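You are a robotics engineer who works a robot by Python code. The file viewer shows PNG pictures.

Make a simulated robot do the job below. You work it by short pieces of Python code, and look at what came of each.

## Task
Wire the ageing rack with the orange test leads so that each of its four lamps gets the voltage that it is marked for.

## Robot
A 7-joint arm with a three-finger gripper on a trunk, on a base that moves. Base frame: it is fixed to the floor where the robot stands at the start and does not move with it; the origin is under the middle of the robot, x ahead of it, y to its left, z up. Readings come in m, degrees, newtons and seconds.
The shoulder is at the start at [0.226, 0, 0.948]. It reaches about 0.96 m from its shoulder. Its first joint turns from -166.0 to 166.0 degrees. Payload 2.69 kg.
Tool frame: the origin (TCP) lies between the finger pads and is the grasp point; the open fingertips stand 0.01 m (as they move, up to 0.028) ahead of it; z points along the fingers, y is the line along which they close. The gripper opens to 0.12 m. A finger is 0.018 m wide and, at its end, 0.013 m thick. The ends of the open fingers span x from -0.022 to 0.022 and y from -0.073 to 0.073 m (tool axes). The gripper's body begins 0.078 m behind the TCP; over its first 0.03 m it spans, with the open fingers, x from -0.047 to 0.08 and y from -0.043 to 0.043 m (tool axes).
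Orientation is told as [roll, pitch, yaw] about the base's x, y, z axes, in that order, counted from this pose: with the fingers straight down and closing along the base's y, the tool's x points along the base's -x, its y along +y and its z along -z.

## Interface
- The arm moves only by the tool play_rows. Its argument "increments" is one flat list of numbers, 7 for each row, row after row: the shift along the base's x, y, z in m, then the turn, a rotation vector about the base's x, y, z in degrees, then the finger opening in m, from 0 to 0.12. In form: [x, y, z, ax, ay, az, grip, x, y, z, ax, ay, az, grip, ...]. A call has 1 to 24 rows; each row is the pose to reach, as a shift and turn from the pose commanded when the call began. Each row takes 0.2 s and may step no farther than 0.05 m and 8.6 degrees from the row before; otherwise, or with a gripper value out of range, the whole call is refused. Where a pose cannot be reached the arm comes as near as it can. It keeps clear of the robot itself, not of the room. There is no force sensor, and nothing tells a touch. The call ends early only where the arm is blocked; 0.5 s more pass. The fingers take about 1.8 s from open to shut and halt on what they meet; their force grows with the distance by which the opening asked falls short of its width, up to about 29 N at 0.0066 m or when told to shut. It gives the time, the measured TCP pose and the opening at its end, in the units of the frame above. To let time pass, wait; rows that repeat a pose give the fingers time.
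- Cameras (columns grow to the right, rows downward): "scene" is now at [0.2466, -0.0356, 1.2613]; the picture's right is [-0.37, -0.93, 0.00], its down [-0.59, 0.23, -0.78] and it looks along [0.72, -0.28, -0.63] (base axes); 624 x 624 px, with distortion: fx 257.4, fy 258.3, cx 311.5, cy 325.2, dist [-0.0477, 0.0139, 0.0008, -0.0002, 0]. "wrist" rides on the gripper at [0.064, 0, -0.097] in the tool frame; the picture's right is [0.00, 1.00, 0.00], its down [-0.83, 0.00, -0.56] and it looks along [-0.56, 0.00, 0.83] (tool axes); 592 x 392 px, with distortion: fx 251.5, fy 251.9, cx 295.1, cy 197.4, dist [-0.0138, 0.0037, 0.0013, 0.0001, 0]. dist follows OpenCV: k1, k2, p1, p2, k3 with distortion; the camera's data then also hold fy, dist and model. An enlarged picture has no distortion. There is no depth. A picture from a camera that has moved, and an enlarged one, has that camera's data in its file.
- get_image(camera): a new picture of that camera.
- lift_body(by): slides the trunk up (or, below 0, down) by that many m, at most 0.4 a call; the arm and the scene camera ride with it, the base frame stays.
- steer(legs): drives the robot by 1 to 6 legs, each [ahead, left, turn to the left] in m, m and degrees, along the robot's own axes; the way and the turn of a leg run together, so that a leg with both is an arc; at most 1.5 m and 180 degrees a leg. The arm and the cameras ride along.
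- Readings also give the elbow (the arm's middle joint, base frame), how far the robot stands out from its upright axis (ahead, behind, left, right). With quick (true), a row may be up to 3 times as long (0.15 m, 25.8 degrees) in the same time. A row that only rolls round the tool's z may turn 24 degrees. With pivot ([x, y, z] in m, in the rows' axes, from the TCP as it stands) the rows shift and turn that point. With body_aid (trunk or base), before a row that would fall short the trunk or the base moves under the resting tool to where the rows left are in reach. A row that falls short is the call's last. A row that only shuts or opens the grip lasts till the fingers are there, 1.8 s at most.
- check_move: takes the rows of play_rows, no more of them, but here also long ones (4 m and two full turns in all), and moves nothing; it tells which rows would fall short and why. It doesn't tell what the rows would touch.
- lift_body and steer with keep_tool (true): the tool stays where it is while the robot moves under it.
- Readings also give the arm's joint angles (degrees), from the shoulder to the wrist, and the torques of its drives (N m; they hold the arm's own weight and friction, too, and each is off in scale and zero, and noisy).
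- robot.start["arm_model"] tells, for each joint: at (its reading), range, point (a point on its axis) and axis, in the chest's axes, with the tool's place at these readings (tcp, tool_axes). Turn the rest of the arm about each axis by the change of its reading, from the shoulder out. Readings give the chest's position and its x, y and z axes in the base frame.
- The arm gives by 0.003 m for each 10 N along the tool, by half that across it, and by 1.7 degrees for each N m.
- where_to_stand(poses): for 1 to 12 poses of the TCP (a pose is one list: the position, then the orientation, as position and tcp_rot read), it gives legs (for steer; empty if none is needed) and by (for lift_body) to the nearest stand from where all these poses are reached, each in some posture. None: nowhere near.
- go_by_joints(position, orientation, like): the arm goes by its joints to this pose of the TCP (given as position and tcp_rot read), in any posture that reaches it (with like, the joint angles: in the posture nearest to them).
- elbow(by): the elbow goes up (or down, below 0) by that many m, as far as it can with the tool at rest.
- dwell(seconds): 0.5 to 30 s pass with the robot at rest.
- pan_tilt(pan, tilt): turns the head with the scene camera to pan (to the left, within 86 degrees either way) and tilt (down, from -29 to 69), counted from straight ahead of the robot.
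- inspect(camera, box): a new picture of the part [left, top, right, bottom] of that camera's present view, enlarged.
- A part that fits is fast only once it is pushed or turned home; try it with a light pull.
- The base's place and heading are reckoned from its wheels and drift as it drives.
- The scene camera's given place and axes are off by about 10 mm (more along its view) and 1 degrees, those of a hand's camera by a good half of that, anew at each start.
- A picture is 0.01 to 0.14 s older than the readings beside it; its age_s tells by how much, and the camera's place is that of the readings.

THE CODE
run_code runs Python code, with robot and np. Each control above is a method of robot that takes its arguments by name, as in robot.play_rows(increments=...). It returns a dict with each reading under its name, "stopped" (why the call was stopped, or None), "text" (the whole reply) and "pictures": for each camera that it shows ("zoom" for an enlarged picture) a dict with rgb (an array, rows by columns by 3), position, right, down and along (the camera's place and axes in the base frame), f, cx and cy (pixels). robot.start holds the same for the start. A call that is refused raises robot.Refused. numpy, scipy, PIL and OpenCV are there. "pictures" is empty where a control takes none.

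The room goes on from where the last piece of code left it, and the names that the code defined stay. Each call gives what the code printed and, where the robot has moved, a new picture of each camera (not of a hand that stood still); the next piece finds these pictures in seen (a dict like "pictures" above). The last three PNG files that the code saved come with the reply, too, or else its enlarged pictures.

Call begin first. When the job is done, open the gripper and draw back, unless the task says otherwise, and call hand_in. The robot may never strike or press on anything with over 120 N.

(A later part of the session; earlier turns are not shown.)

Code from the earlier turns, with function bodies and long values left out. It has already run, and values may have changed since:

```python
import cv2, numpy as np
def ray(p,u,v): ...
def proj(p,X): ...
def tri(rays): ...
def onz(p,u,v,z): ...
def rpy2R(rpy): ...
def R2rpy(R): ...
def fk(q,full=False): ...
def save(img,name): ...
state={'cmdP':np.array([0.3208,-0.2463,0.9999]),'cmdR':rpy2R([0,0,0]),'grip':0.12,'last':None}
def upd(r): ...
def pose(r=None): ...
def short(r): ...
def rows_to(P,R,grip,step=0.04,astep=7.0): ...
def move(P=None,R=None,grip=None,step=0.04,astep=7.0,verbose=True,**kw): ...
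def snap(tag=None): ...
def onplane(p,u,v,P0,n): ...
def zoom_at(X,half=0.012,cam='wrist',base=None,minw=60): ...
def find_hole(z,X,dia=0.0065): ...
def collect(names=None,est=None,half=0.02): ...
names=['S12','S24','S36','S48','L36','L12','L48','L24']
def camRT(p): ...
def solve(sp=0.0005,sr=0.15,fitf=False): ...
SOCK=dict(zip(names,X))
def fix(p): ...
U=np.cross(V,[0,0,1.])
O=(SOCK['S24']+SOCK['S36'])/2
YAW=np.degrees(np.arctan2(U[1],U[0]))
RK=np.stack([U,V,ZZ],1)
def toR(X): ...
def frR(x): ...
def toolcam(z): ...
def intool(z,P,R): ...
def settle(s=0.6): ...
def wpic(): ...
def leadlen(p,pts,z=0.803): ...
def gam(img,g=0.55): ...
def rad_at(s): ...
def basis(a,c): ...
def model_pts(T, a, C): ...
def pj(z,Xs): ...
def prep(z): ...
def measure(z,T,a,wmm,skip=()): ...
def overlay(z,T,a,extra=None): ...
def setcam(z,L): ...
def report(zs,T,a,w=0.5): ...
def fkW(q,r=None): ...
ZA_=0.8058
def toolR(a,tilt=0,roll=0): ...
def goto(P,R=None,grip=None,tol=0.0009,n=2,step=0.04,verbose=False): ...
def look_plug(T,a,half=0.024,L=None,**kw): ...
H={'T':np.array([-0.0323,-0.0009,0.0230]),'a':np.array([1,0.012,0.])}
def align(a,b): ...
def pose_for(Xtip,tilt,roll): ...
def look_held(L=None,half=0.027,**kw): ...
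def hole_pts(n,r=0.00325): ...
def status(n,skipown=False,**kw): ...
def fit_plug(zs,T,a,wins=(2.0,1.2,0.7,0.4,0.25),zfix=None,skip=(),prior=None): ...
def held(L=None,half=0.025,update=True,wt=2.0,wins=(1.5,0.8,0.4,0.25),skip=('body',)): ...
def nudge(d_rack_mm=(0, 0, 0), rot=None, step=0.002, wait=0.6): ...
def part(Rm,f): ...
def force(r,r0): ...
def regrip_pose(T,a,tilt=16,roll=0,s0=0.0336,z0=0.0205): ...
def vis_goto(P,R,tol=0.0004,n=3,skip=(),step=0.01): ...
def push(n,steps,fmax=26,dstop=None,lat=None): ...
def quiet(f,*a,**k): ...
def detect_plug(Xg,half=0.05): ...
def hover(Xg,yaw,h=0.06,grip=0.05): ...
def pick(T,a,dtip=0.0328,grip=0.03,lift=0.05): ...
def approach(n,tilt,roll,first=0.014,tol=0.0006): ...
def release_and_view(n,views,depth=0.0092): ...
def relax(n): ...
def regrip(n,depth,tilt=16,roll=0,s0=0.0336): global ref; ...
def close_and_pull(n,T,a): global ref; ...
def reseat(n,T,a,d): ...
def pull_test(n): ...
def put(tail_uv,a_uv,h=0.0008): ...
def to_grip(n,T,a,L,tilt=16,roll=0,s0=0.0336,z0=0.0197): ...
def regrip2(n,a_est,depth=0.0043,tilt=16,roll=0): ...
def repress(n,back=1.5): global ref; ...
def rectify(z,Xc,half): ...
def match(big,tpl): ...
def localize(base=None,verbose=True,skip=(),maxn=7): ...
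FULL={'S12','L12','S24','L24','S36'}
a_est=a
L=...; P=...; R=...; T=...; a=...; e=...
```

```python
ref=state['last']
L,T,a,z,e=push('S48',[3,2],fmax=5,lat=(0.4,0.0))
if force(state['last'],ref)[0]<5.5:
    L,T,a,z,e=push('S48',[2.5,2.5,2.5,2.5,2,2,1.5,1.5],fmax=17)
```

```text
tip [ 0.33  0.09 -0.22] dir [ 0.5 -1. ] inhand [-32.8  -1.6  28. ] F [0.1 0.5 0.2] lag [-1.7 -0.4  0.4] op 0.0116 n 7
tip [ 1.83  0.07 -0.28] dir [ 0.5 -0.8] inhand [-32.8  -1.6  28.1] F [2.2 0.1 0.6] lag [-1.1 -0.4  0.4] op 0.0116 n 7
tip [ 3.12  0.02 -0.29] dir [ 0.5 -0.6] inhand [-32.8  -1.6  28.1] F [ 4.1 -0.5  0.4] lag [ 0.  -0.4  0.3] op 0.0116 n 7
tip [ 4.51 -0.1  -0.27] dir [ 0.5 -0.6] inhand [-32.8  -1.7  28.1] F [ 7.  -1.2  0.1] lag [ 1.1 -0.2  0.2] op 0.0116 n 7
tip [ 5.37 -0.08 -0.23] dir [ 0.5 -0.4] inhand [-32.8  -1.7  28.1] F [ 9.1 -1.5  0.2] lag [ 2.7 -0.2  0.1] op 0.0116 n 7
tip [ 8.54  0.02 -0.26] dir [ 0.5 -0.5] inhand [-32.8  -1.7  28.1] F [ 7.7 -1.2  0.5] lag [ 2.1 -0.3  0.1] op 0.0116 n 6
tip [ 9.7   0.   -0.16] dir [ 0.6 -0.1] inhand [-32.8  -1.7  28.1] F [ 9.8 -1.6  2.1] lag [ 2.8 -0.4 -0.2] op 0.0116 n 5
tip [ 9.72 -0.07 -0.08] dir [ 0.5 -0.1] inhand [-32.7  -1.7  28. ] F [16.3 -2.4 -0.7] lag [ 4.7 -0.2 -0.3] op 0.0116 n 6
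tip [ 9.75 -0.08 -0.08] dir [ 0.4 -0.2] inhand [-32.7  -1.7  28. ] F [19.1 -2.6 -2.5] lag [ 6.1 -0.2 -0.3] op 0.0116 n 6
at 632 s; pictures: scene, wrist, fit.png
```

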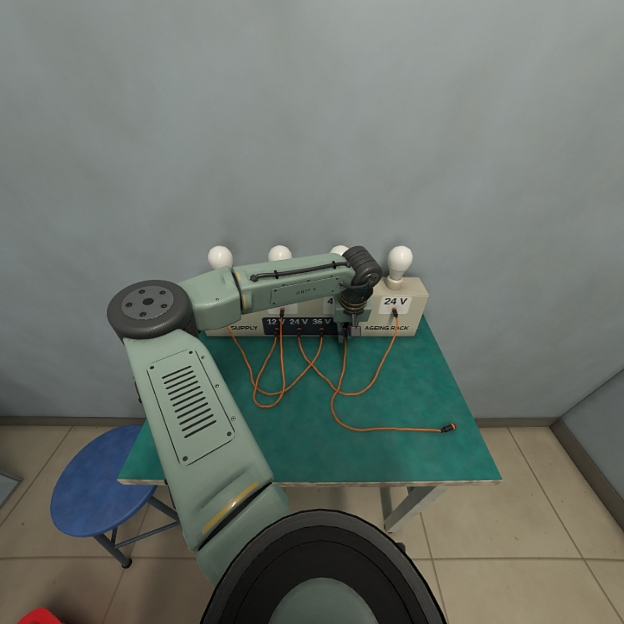

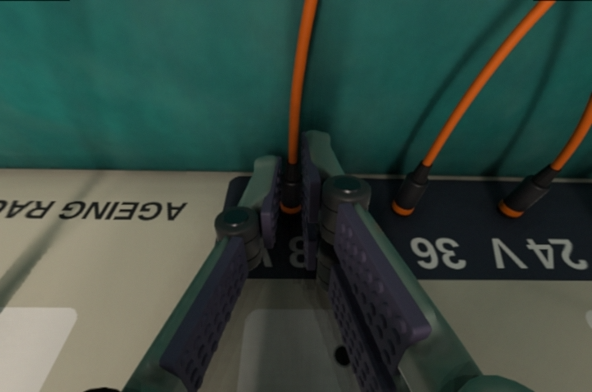

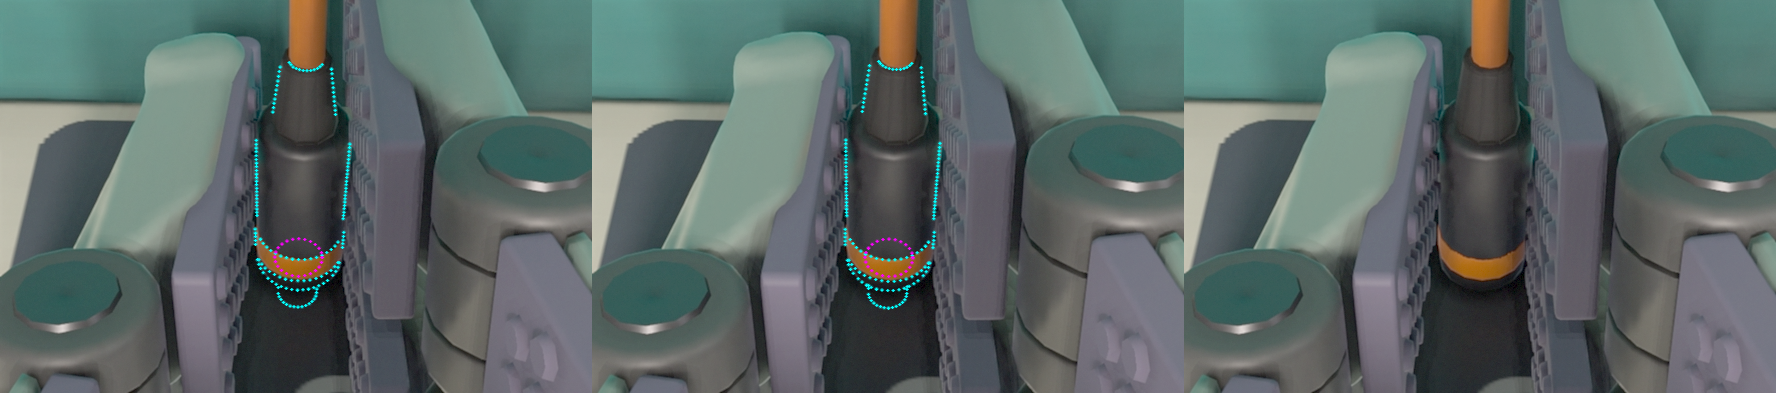

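```python
pull_test('S48');FULL.add('S48')
move(grip=0.028,verbose=False);settle(0.8)
move(state['cmdP']-state['cmdR'][:,2]*0.05-U*0.012,step=0.01,verbose=False)
move(frR([-0.09,-0.10,0.96]),[0,0,YAW],step=0.02,verbose=False);settle()
Sx=robot.get_image(camera='scene')['pictures']['scene'];Xg=onz(Sx,449,428,ZA_)+[-0.008,0,0];print(toR(Xg))
move(frR([-0.26,-0.27,0.95]),[0,0,-70],step=0.03,verbose=False)
T,a=hover(Xg,-75,h=0.07,grip=0.05)
```

```text
relaxed F [ 0.3 -0.2  1.1]
tip [ 9.67 -0.04 -0.08] dir [ 0.4 -0.9] inhand [-32.7  -1.6  28.1] F [-2.7  0.2  1.2] lag [-1.9 -0.3  0.3] op 0.0116 n 5
tip [ 9.69 -0.05 -0.09] dir [ 0.4 -0.4] inhand [-32.7  -1.7  28.1] F [ 9.8 -1.7 -0.1] lag [ 2.9 -0.3 -0.1] op 0.0116 n 5
relaxed F [-2.4  0.4  4.8]
[-0.2819 -0.3067  0.8058]
t 650.9 P [0.5769, -0.529, 0.8994] rot [0.1, 0.2, -75.2] op 0.05 q [-16.1, 103.6, 81.2, 121.7, -106.2, -90.3, -35.8] stopped None
plug tip(rack) [-0.276  -0.3213  0.8058] axis [-0.3216  0.9469  0.0001] | tool tip mm [-26.1  -2.2  90.4] yaw,pitch in tool [ 1.3 -0.3] n 162 155 0.018
at 652 s; pictures: scene, wrist, fit.png
```

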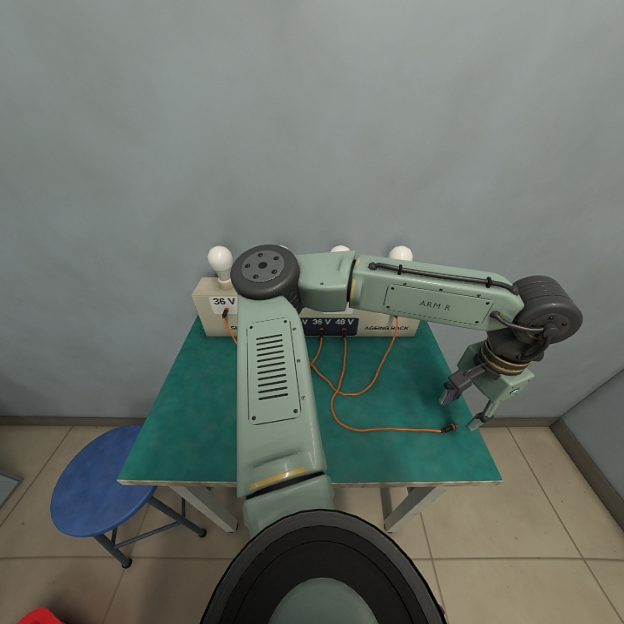

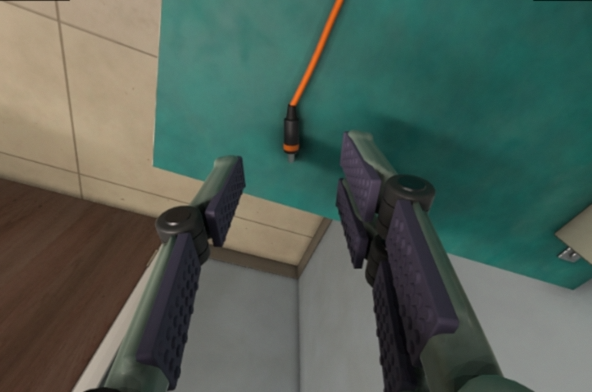

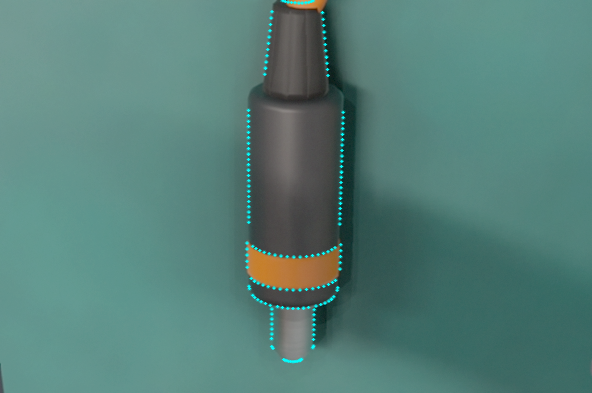

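```python
pick(T,a,dtip=0.0278,grip=0.028,lift=0.04)
H['piv']=(0.026,H['piv'][1]-0.0003);T,a,z,tT,ta=held(update=False,wt=0)
if state['last']['opening']>0.0105 and abs(np.degrees(np.arcsin(H['a'][2])))<4:
    move(frR([-0.23,-0.26,0.92]),[0,0,-65],step=0.01,astep=4,verbose=False)
    move(frR([-0.14,-0.15,0.95]),[0,0,-25],step=0.01,astep=4,verbose=False)
    move(frR([-0.085,-0.09,0.945]),[0,0,-10],step=0.01,astep=4,verbose=False)
    P,R=pose_for(SOCK['L48']-U*0.035,0,20);move(P,R,step=0.01,astep=4)
    L,T,a,z,e=approach('L48',0,20)
```

```text
plug tip(rack) [-0.2776 -0.3224  0.8058] axis [-0.3205  0.9472 -0.0001] | tool tip mm [-28.3  -3.9  50.5] yaw,pitch in tool [-0.  -0.3] n 161 131 0.031
plug tip(rack) [-0.2766 -0.3228  0.8058] axis [-0.3186  0.9479 -0.0002] | tool tip mm [-27.4   0.4  31.9] yaw,pitch in tool [0.  0.2] n 163 116 0.046
plug tip(rack) [-0.2773 -0.3218  0.8058] axis [-0.3204  0.9473  0.0002] | tool tip mm [-26.8  -0.5  22.6] yaw,pitch in tool [0.1 0.2] n 158 121 0.032
plug tip(rack) [-0.2767 -0.3234  0.8058] axis [-0.3197  0.9475 -0.0002] | tool tip mm [-28.   -0.8  22.7] yaw,pitch in tool [ 0.1 -0.2] n 158 125 0.031
plug tip(rack) [-0.2768 -0.3231  0.8061] axis [-0.3199  0.9475  0.0002] | tool tip mm [-27.8  -0.8  22.3] yaw,pitch in tool [ 0.1 -0.2] n 159 127 0.031
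piv z 0.022789507970138814 0.022444042363841194
opening 0.0117
plug tip(rack) [-0.2773 -0.3223  0.8479] axis [-0.3201  0.9473 -0.0075] | tool tip mm [-28.   -0.7  22.4] yaw,pitch in tool [ 0.  -0.7] n 117 90 0.033
opening 0.0117 [-16.2, 101.3, 84.4, 123.0, -102.8, -88.6, -35.1]
plug tip(rack) [-0.2769 -0.3236  0.8463] axis [-0.3207  0.9469 -0.0219] | tool tip mm [-29.3  -0.7  24. ] yaw,pitch in tool [-0.  -1.5] n 123 94 0.042
t 669.8 P [0.8216, -0.3203, 0.9277] rot [-19.9, 0.6, -5.4] op 0.0117 q [-52.1, 95.7, 78.1, 99.9, -111.4, -86.1, -49.1] stopped None
tip [-12.53  -0.01  -0.68] dir [0.5 0.8] inhand [-27.8  -0.8  22.5] [0.4 0.2] n 7
tip [-5.97  0.2   0.02] dir [0.4 0.3] inhand [-27.8  -0.7  22.5] [0.2 0.2] n 7
tip [-4.02 -0.22  0.09] dir [-0.   0.4] inhand [-27.8  -0.7  22.6] [0.2 0.4] n 7
at 674 s; pictures: scene, wrist, fit.png
```

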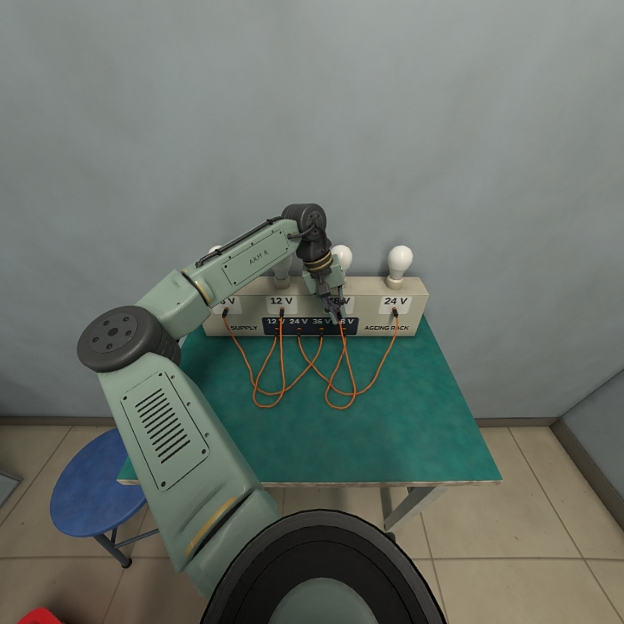

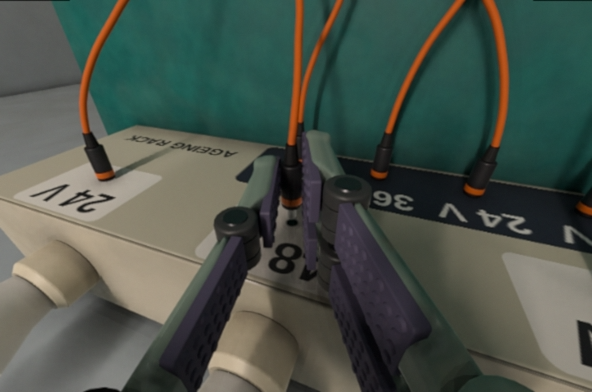

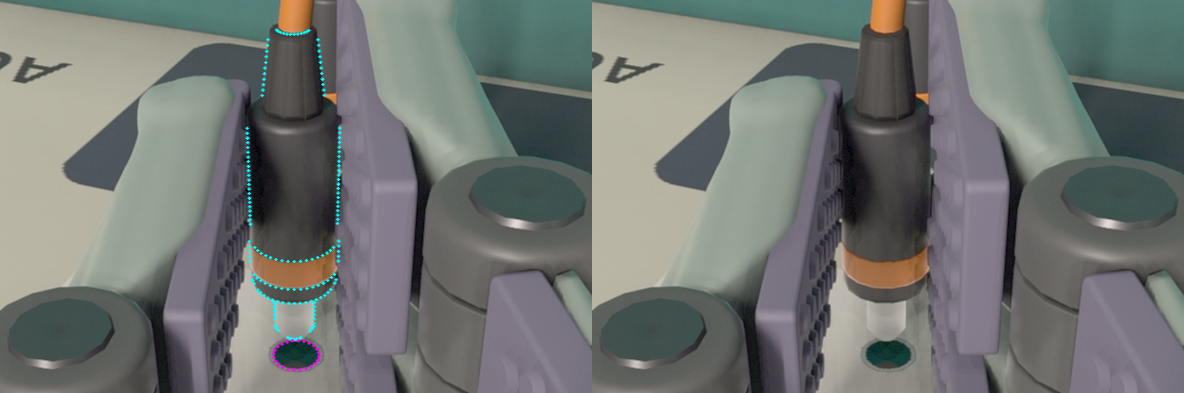

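```python
ref=state['last']
L,T,a,z,e=push('L48',[3,2,2,1.5,1.2,1.0,1,1],fmax=8.0,dstop=4.8,lat=(0.1,-0.1));a_est=a
if e[0]>0.0036:
    relax('L48')
    L,T,a=regrip2('L48',a_est,depth=0.0043)
    if abs((T-O)@U-0.0043)<0.0013 and np.degrees(np.arccos(-a@U))<4:
        L,z=to_grip('L48',T,a,L,s0=0.034)
        ref=state['last'];move(grip=0.0,verbose=False);settle();print('op',state['last']['opening'],'F',force(state['last'],ref))
        L,T,a,z,e=push('L48',[2,2,2,2,2,1.5,1.5,1.5],fmax=17)
```

```text
tip [-0.75  0.06  0.25] dir [-0.1  0.6] inhand [-27.8  -0.7  22.6] F [ 0.8 -0.9  0.5] lag [-1.  -0.1 -0.1] op 0.0117 n 7
tip [0.76 0.33 0.19] dir [-0.2  0.7] inhand [-27.8  -0.6  22.6] F [2.2 0.1 1.5] lag [-0.5 -0.3 -0.1] op 0.0117 n 7
tip [2.54 0.3  0.21] dir [-0.2  0.9] inhand [-27.8  -0.6  22.6] F [4.1 0.2 0.9] lag [-0.4 -0.3 -0.2] op 0.0117 n 7
tip [3.   0.2  0.22] dir [-0.1  1. ] inhand [-27.8  -0.6  22.6] F [ 5.9 -0.1  0.7] lag [ 0.7 -0.2 -0.2] op 0.0117 n 7
tip [3.55 0.33 0.22] dir [-0.1  0.9] inhand [-27.8  -0.6  22.6] F [ 7.5 -0.4  0.8] lag [ 1.3 -0.3 -0.2] op 0.0117 n 7
tip [4.46 0.39 0.23] dir [-0.2  1.1] inhand [-27.8  -0.5  22.5] F [ 9.7 -0.8  0.8] lag [ 1.3 -0.3 -0.3] op 0.0117 n 7
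relaxed F [-0.5  0.4  0.6]
loc [4, 2, 10, 9, 15, 8, 16] d [-1.34 -0.53 -0.05] [-0.11 -0.06  0.02] res 1.2
plug tip(rack) [ 0.0054 -0.0748  0.905 ] axis [-0.9992 -0.011  -0.0393] | tool tip mm [-35.1  -0.9  30.2] yaw,pitch in tool [-0.7 12.8] n 143 82 0.072
>> in L48 depth mm 5.44 tail dir deg (left,up) [-0.6 -2.3]
in hand [-32.4616  -0.7606  28.9191] (0.027, np.float64(0.021538636218163536)) wanted [-32.6829  -0.8     29.0717] n 7
op 0.0116 F [-0.3 -1.1  0.6]
tip [5.55 0.02 0.2 ] dir [ 0.3 -2.3] inhand [-32.6  -1.2  28.8] F [ 5.7 -2.7 -0.6] lag [ 0.5 -0.5 -0.7] op 0.0116 n 7
tip [5.89 0.09 0.07] dir [ 0.5 -1.9] inhand [-32.6  -1.2  28.9] F [10.4 -1.7 -2.2] lag [ 2.2 -0.6 -0.8] op 0.0116 n 7
tip [8.39 0.04 0.03] dir [ 0.2 -1.8] inhand [-32.5  -1.2  28.9] F [ 7.9 -2.6  0.7] lag [ 1.7 -0.3 -0.8] op 0.0116 n 7
tip [10.01  0.04  0.06] dir [ 0.4 -1.8] inhand [-32.6  -1.2  28.9] F [ 8.8 -1.7  0.8] lag [ 2.  -0.5 -0.8] op 0.0116 n 7
tip [10.06  0.01  0.04] dir [ 0.2 -1.6] inhand [-32.6  -1.2  28.9] F [16.6 -4.5 -1.5] lag [ 3.9 -0.3 -1. ] op 0.0116 n 7
tip [10.    0.08  0.07] dir [ 0.4 -1.6] inhand [-32.6  -1.2  28.8] F [19.4 -3.4 -1.9] lag [ 5.4 -0.5 -1. ] op 0.0116 n 7
at 698 s; pictures: scene, wrist, fit.png
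```

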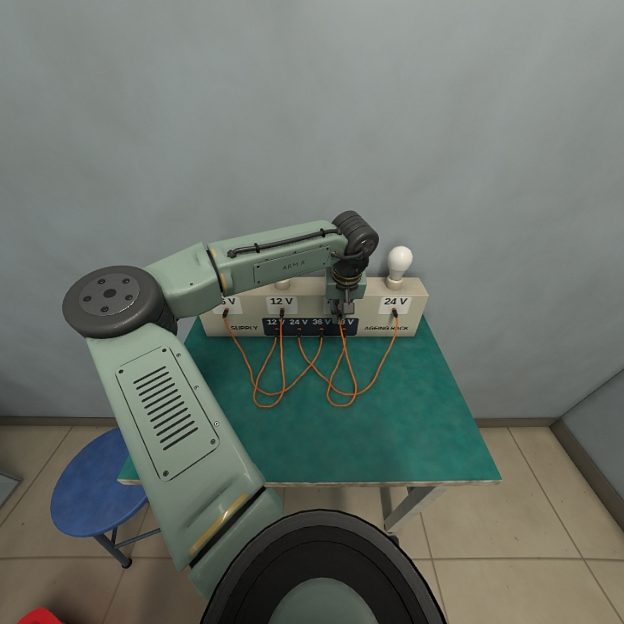

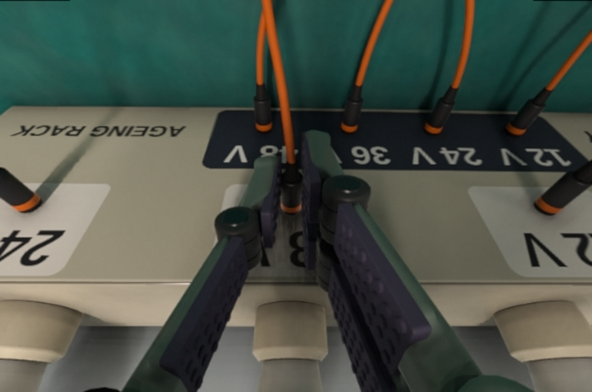

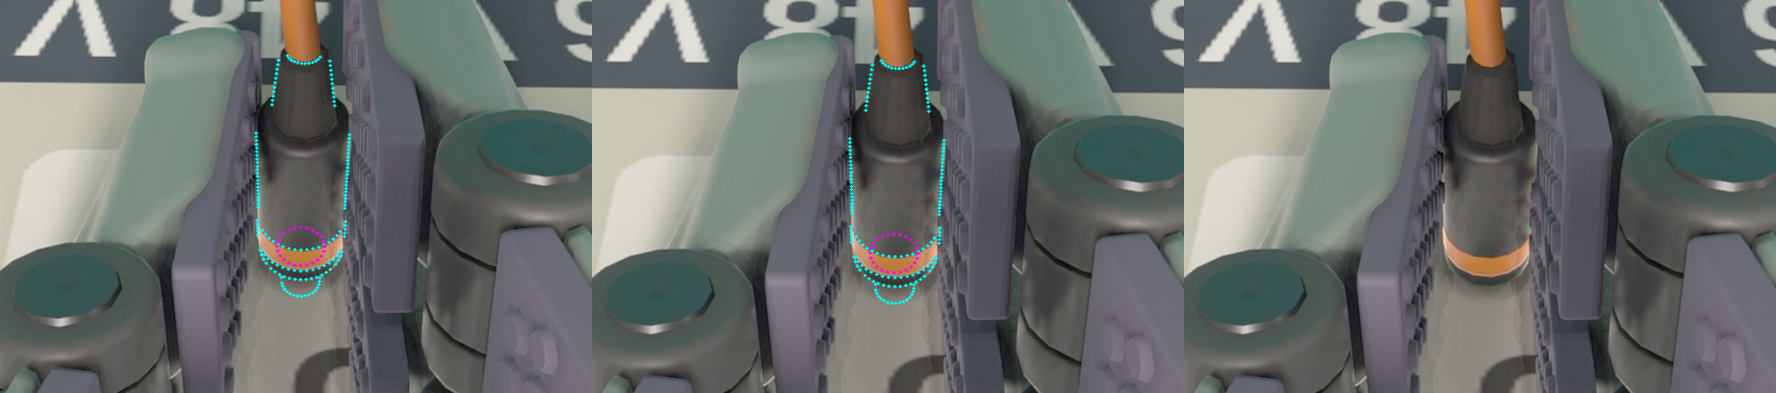

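```python
pull_test('L48');FULL.add('L48')
move(grip=0.028,verbose=False);settle(0.8)
move(state['cmdP']-state['cmdR'][:,2]*0.05-U*0.012,step=0.01,verbose=False)
ZS={n:[] for n in names}
for v in (-0.24,-0.12,0.0,0.12,0.24):
    move(frR([-0.06,v,0.985]),[0,-3,YAW],grip=0.12,step=0.03,verbose=False);settle();L=localize(maxn=12)
    for n in names:
        Xc=SOCK[n]-U*0.014;uv=proj(L['base'],Xc)
        if not(30<uv[0]<562 and 30<uv[1]<362): continue
        z=setcam(zoom_at(Xc,half=0.024,base=L['base'],minw=30),L)
        T,a=SOCK[n]+U*0.0094,-U
        m=measure(z,T,a,1.0,('pin','tip'));k=sum(x[3] in('ringF','ringR') for x in m)
        if k>=28: ZS[n].append((v,z))
ims=[]
for n in names:
    zs=[z for v,z in ZS[n]]
    if not zs: print(n,'no view');continue
    T,a,inf=fit_plug(zs,SOCK[n]+U*0.0094,-U,wins=(1.5,1.0,0.6,0.4),skip=('pin','tip'))
    print(n,[v for v,z in ZS[n]],'tip',(RK.T@(T-SOCK[n])*1000).round(2),'dir',np.degrees((RK.T@a)[1:]).round(1),round(inf['med'],3))
    z=max(ZS[n],key=lambda t:abs(t[0]-toR(SOCK[n])[1]))[1];im=np.ascontiguousarray(gam(z['rgb'])[::-1,::-1][:,100:492]);cv2.putText(im,n,(5,25),0,0.9,(255,255,0),2);ims.append(im)
while len(ims)<8: ims.append(ims[0]*0)
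save(np.vstack([np.hstack(ims[:4]),np.hstack(ims[4:])]),'all.png')
```

```text
relaxed F [ 0.7 -0.7  0.2]
tip [10.03  0.05  0.04] dir [ 0.4 -2.1] inhand [-32.6  -1.3  29. ] F [ 0.7 -0.7 -0.6] lag [-1.9 -0.5 -0.6] op 0.0116 n 7
tip [9.94 0.02 0.14] dir [ 0.4 -2.4] inhand [-32.6  -1.3  28.9] F [-2.4 -0.2  0.2] lag [-2.5 -0.5 -0.5] op 0.0116 n 7
tip [9.93 0.   0.17] dir [ 0.4 -2.2] inhand [-32.6  -1.3  28.8] F [10.8 -1.9 -2. ] lag [ 2.4 -0.5 -0.7] op 0.0116 n 7
relaxed F [ 0.1 -2.7 -1.6]
loc [18, 19, 16, 15] d [-0.66  0.24  0.15] [0.01 0.03 0.02] res 0.5
loc [5, 4, 3, 13, 12, 11, 15, 10, 16, 17, 18, 7] d [-0.09  0.99 -0.01] [-0.    0.   -0.04] res 1.0
loc [2, 3, 1, 4, 9, 10, 8, 11, 7, 6, 13] d [-1.96 -0.94  0.09] [-0.14 -0.09 -0.03] res 1.4
loc [0, 1, 2, 6, 7, 3, 8, 24, 4, 9, 23, 14] d [-0.12 -0.58  0.35] [-0.09 -0.03  0.03] res 2.6
loc [20, 21, 22, 2, 23, 24, 6, 7, 9] d [-0.94 -0.38  0.57] [-0.03  0.07 -0.04] res 0.5
S12 [-0.12, 0.0, 0.12, 0.24] tip [9.03 0.11 0.24] dir [ 0.1 -0.2] 0.055
S24 [-0.24, 0.0, 0.12, 0.24] tip [9.13 0.11 0.13] dir [ 0.1 -0.1] 0.034
S36 [-0.24, -0.12, 0.0, 0.12] tip [9.03 0.02 0.3 ] dir [ 0.7 -1.1] 0.064
S48 [-0.12, 0.0, 0.12] tip [8.97 0.   0.46] dir [ 0.7 -0.6] 0.067
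L36 [0.12, 0.24] tip [ 8.89 -0.2   0.25] dir [ 0.9 -0.8] 0.04
L12 [0.0, 0.12] tip [ 8.95  0.14 -0.37] dir [-0.8 -1.4] 0.056
L48 [-0.12, 0.0, 0.12] tip [9.07 0.09 0.23] dir [ 0.2 -0.9] 0.044
L24 [-0.24] tip [ 9.46  0.51 -1.03] dir [0.6 0.5] 0.034
at 718 s; pictures: scene, wrist, fit.png, all.png
```

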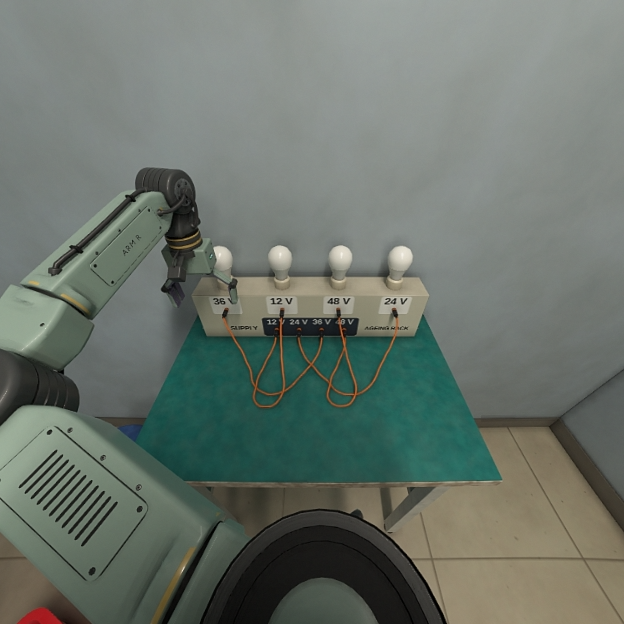

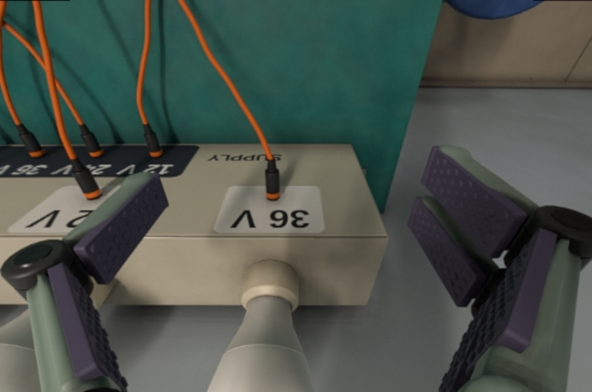

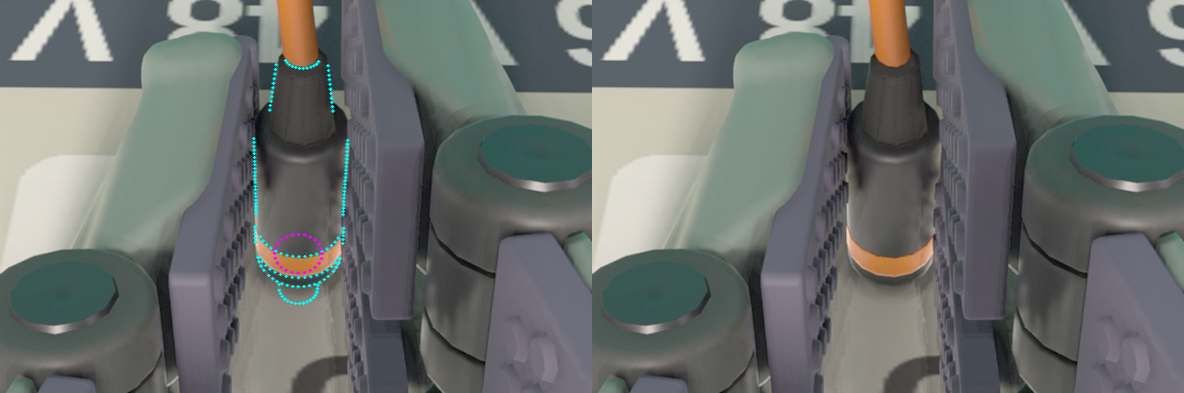

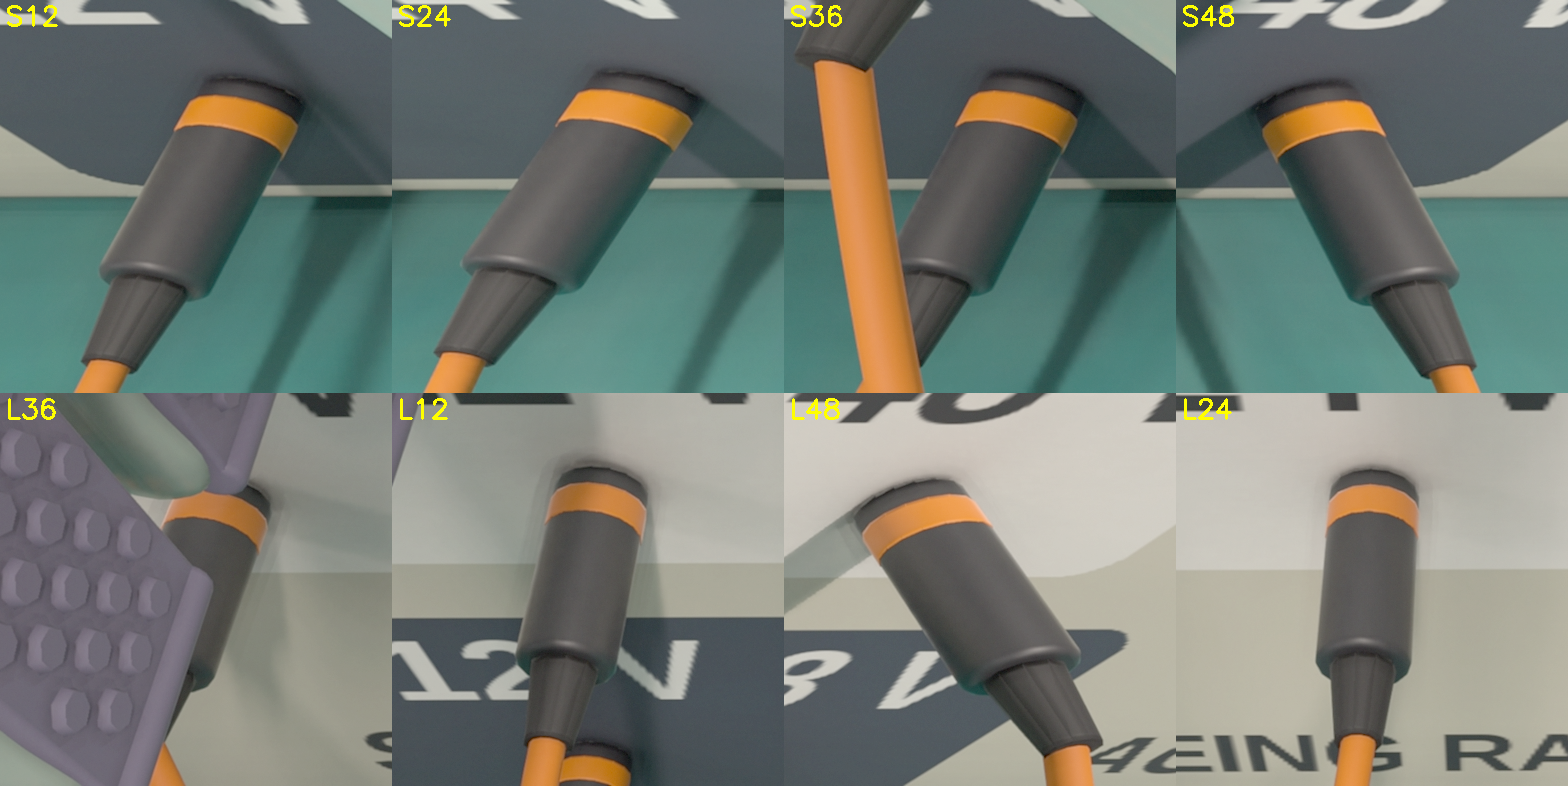

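```python
move(frR([-0.20,0.26,1.03]),[0,0,YAW],grip=0.12,step=0.03)
move(frR([-0.33,0.36,1.05]),step=0.03)
r=settle(5);print(r['text'])
zf=robot.inspect(camera='scene',box=[190,215,430,455])
```

```text
t 719.7 P [0.7138, 0.0164, 1.0304] rot [0.1, -0.4, -5.4] op 0.1202 q [-90.0, 106.4, 67.8, 102.2, -111.4, -106.9, -17.9] stopped None
t 721.3 P [0.5939, 0.1292, 1.0493] rot [0.0, -0.3, -5.4] op 0.1202 q [-112.4, 108.5, 66.0, 102.7, -114.4, -107.6, 2.7] stopped None
t: 726.3
position: [0.5942, 0.1288, 1.0491]
tcp_rot: [0.0, 0.1, -5.3]
opening: 0.1202
joint angles: [-112.3, 108.6, 66.1, 102.7, -114.4, -107.7, 2.6]
joint torques: [-0.06, 15.57, -9.2, -3.41, 0.02, -0.01, -0.03]
elbow: [0.2562, 0.1126, 1.1604]
trunk travel left (down, up): [-0.609, 0.004]
robot x, y, heading: [0.102, -0.2017, -4.4]
stands out: [0.513, 0.306, 0.448, 0.306]
chest position: [0.227, -0.2107, 1.033]
chest axes: [[0.997, -0.0773, 0.0], [0.0773, 0.997, 0.0], [0.0, 0.0, 1.0]]
head pan, tilt: [0.0, 42.1]
at 726 s; pictures: scene, wrist, 3381_zoom.png
```

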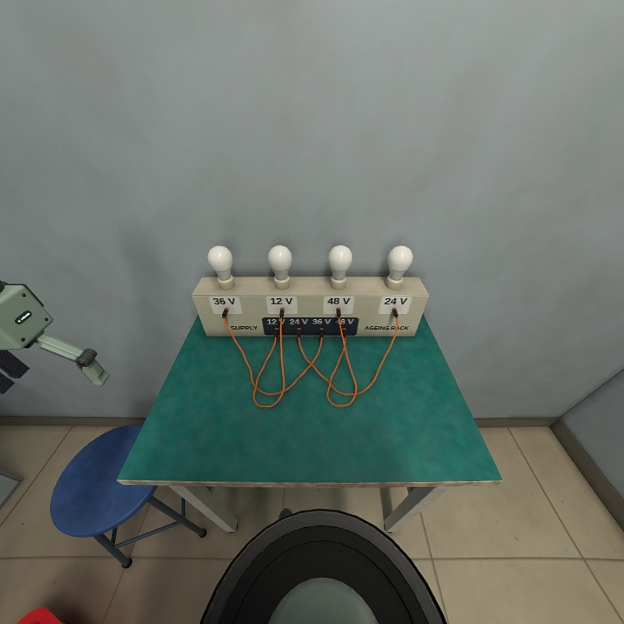

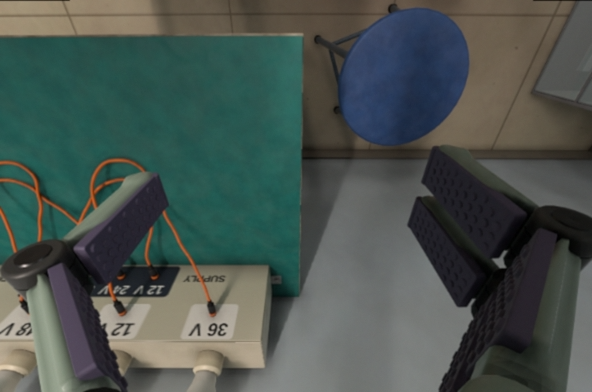

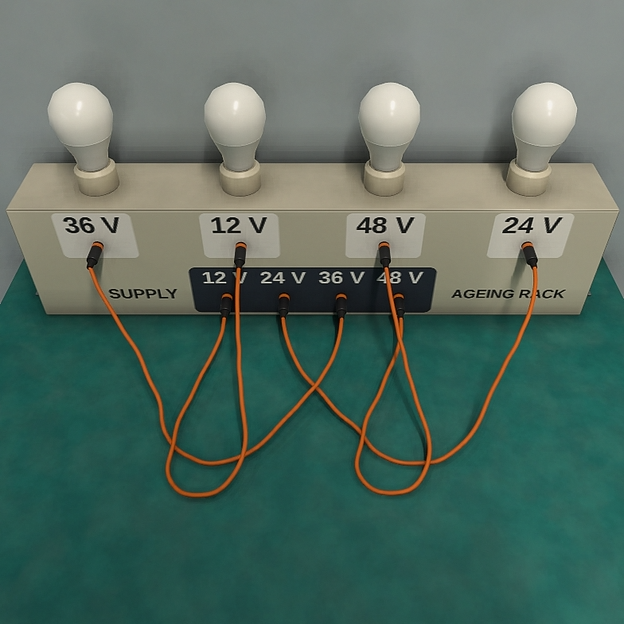

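Request:
hand_in()

```text
Handed in.
```

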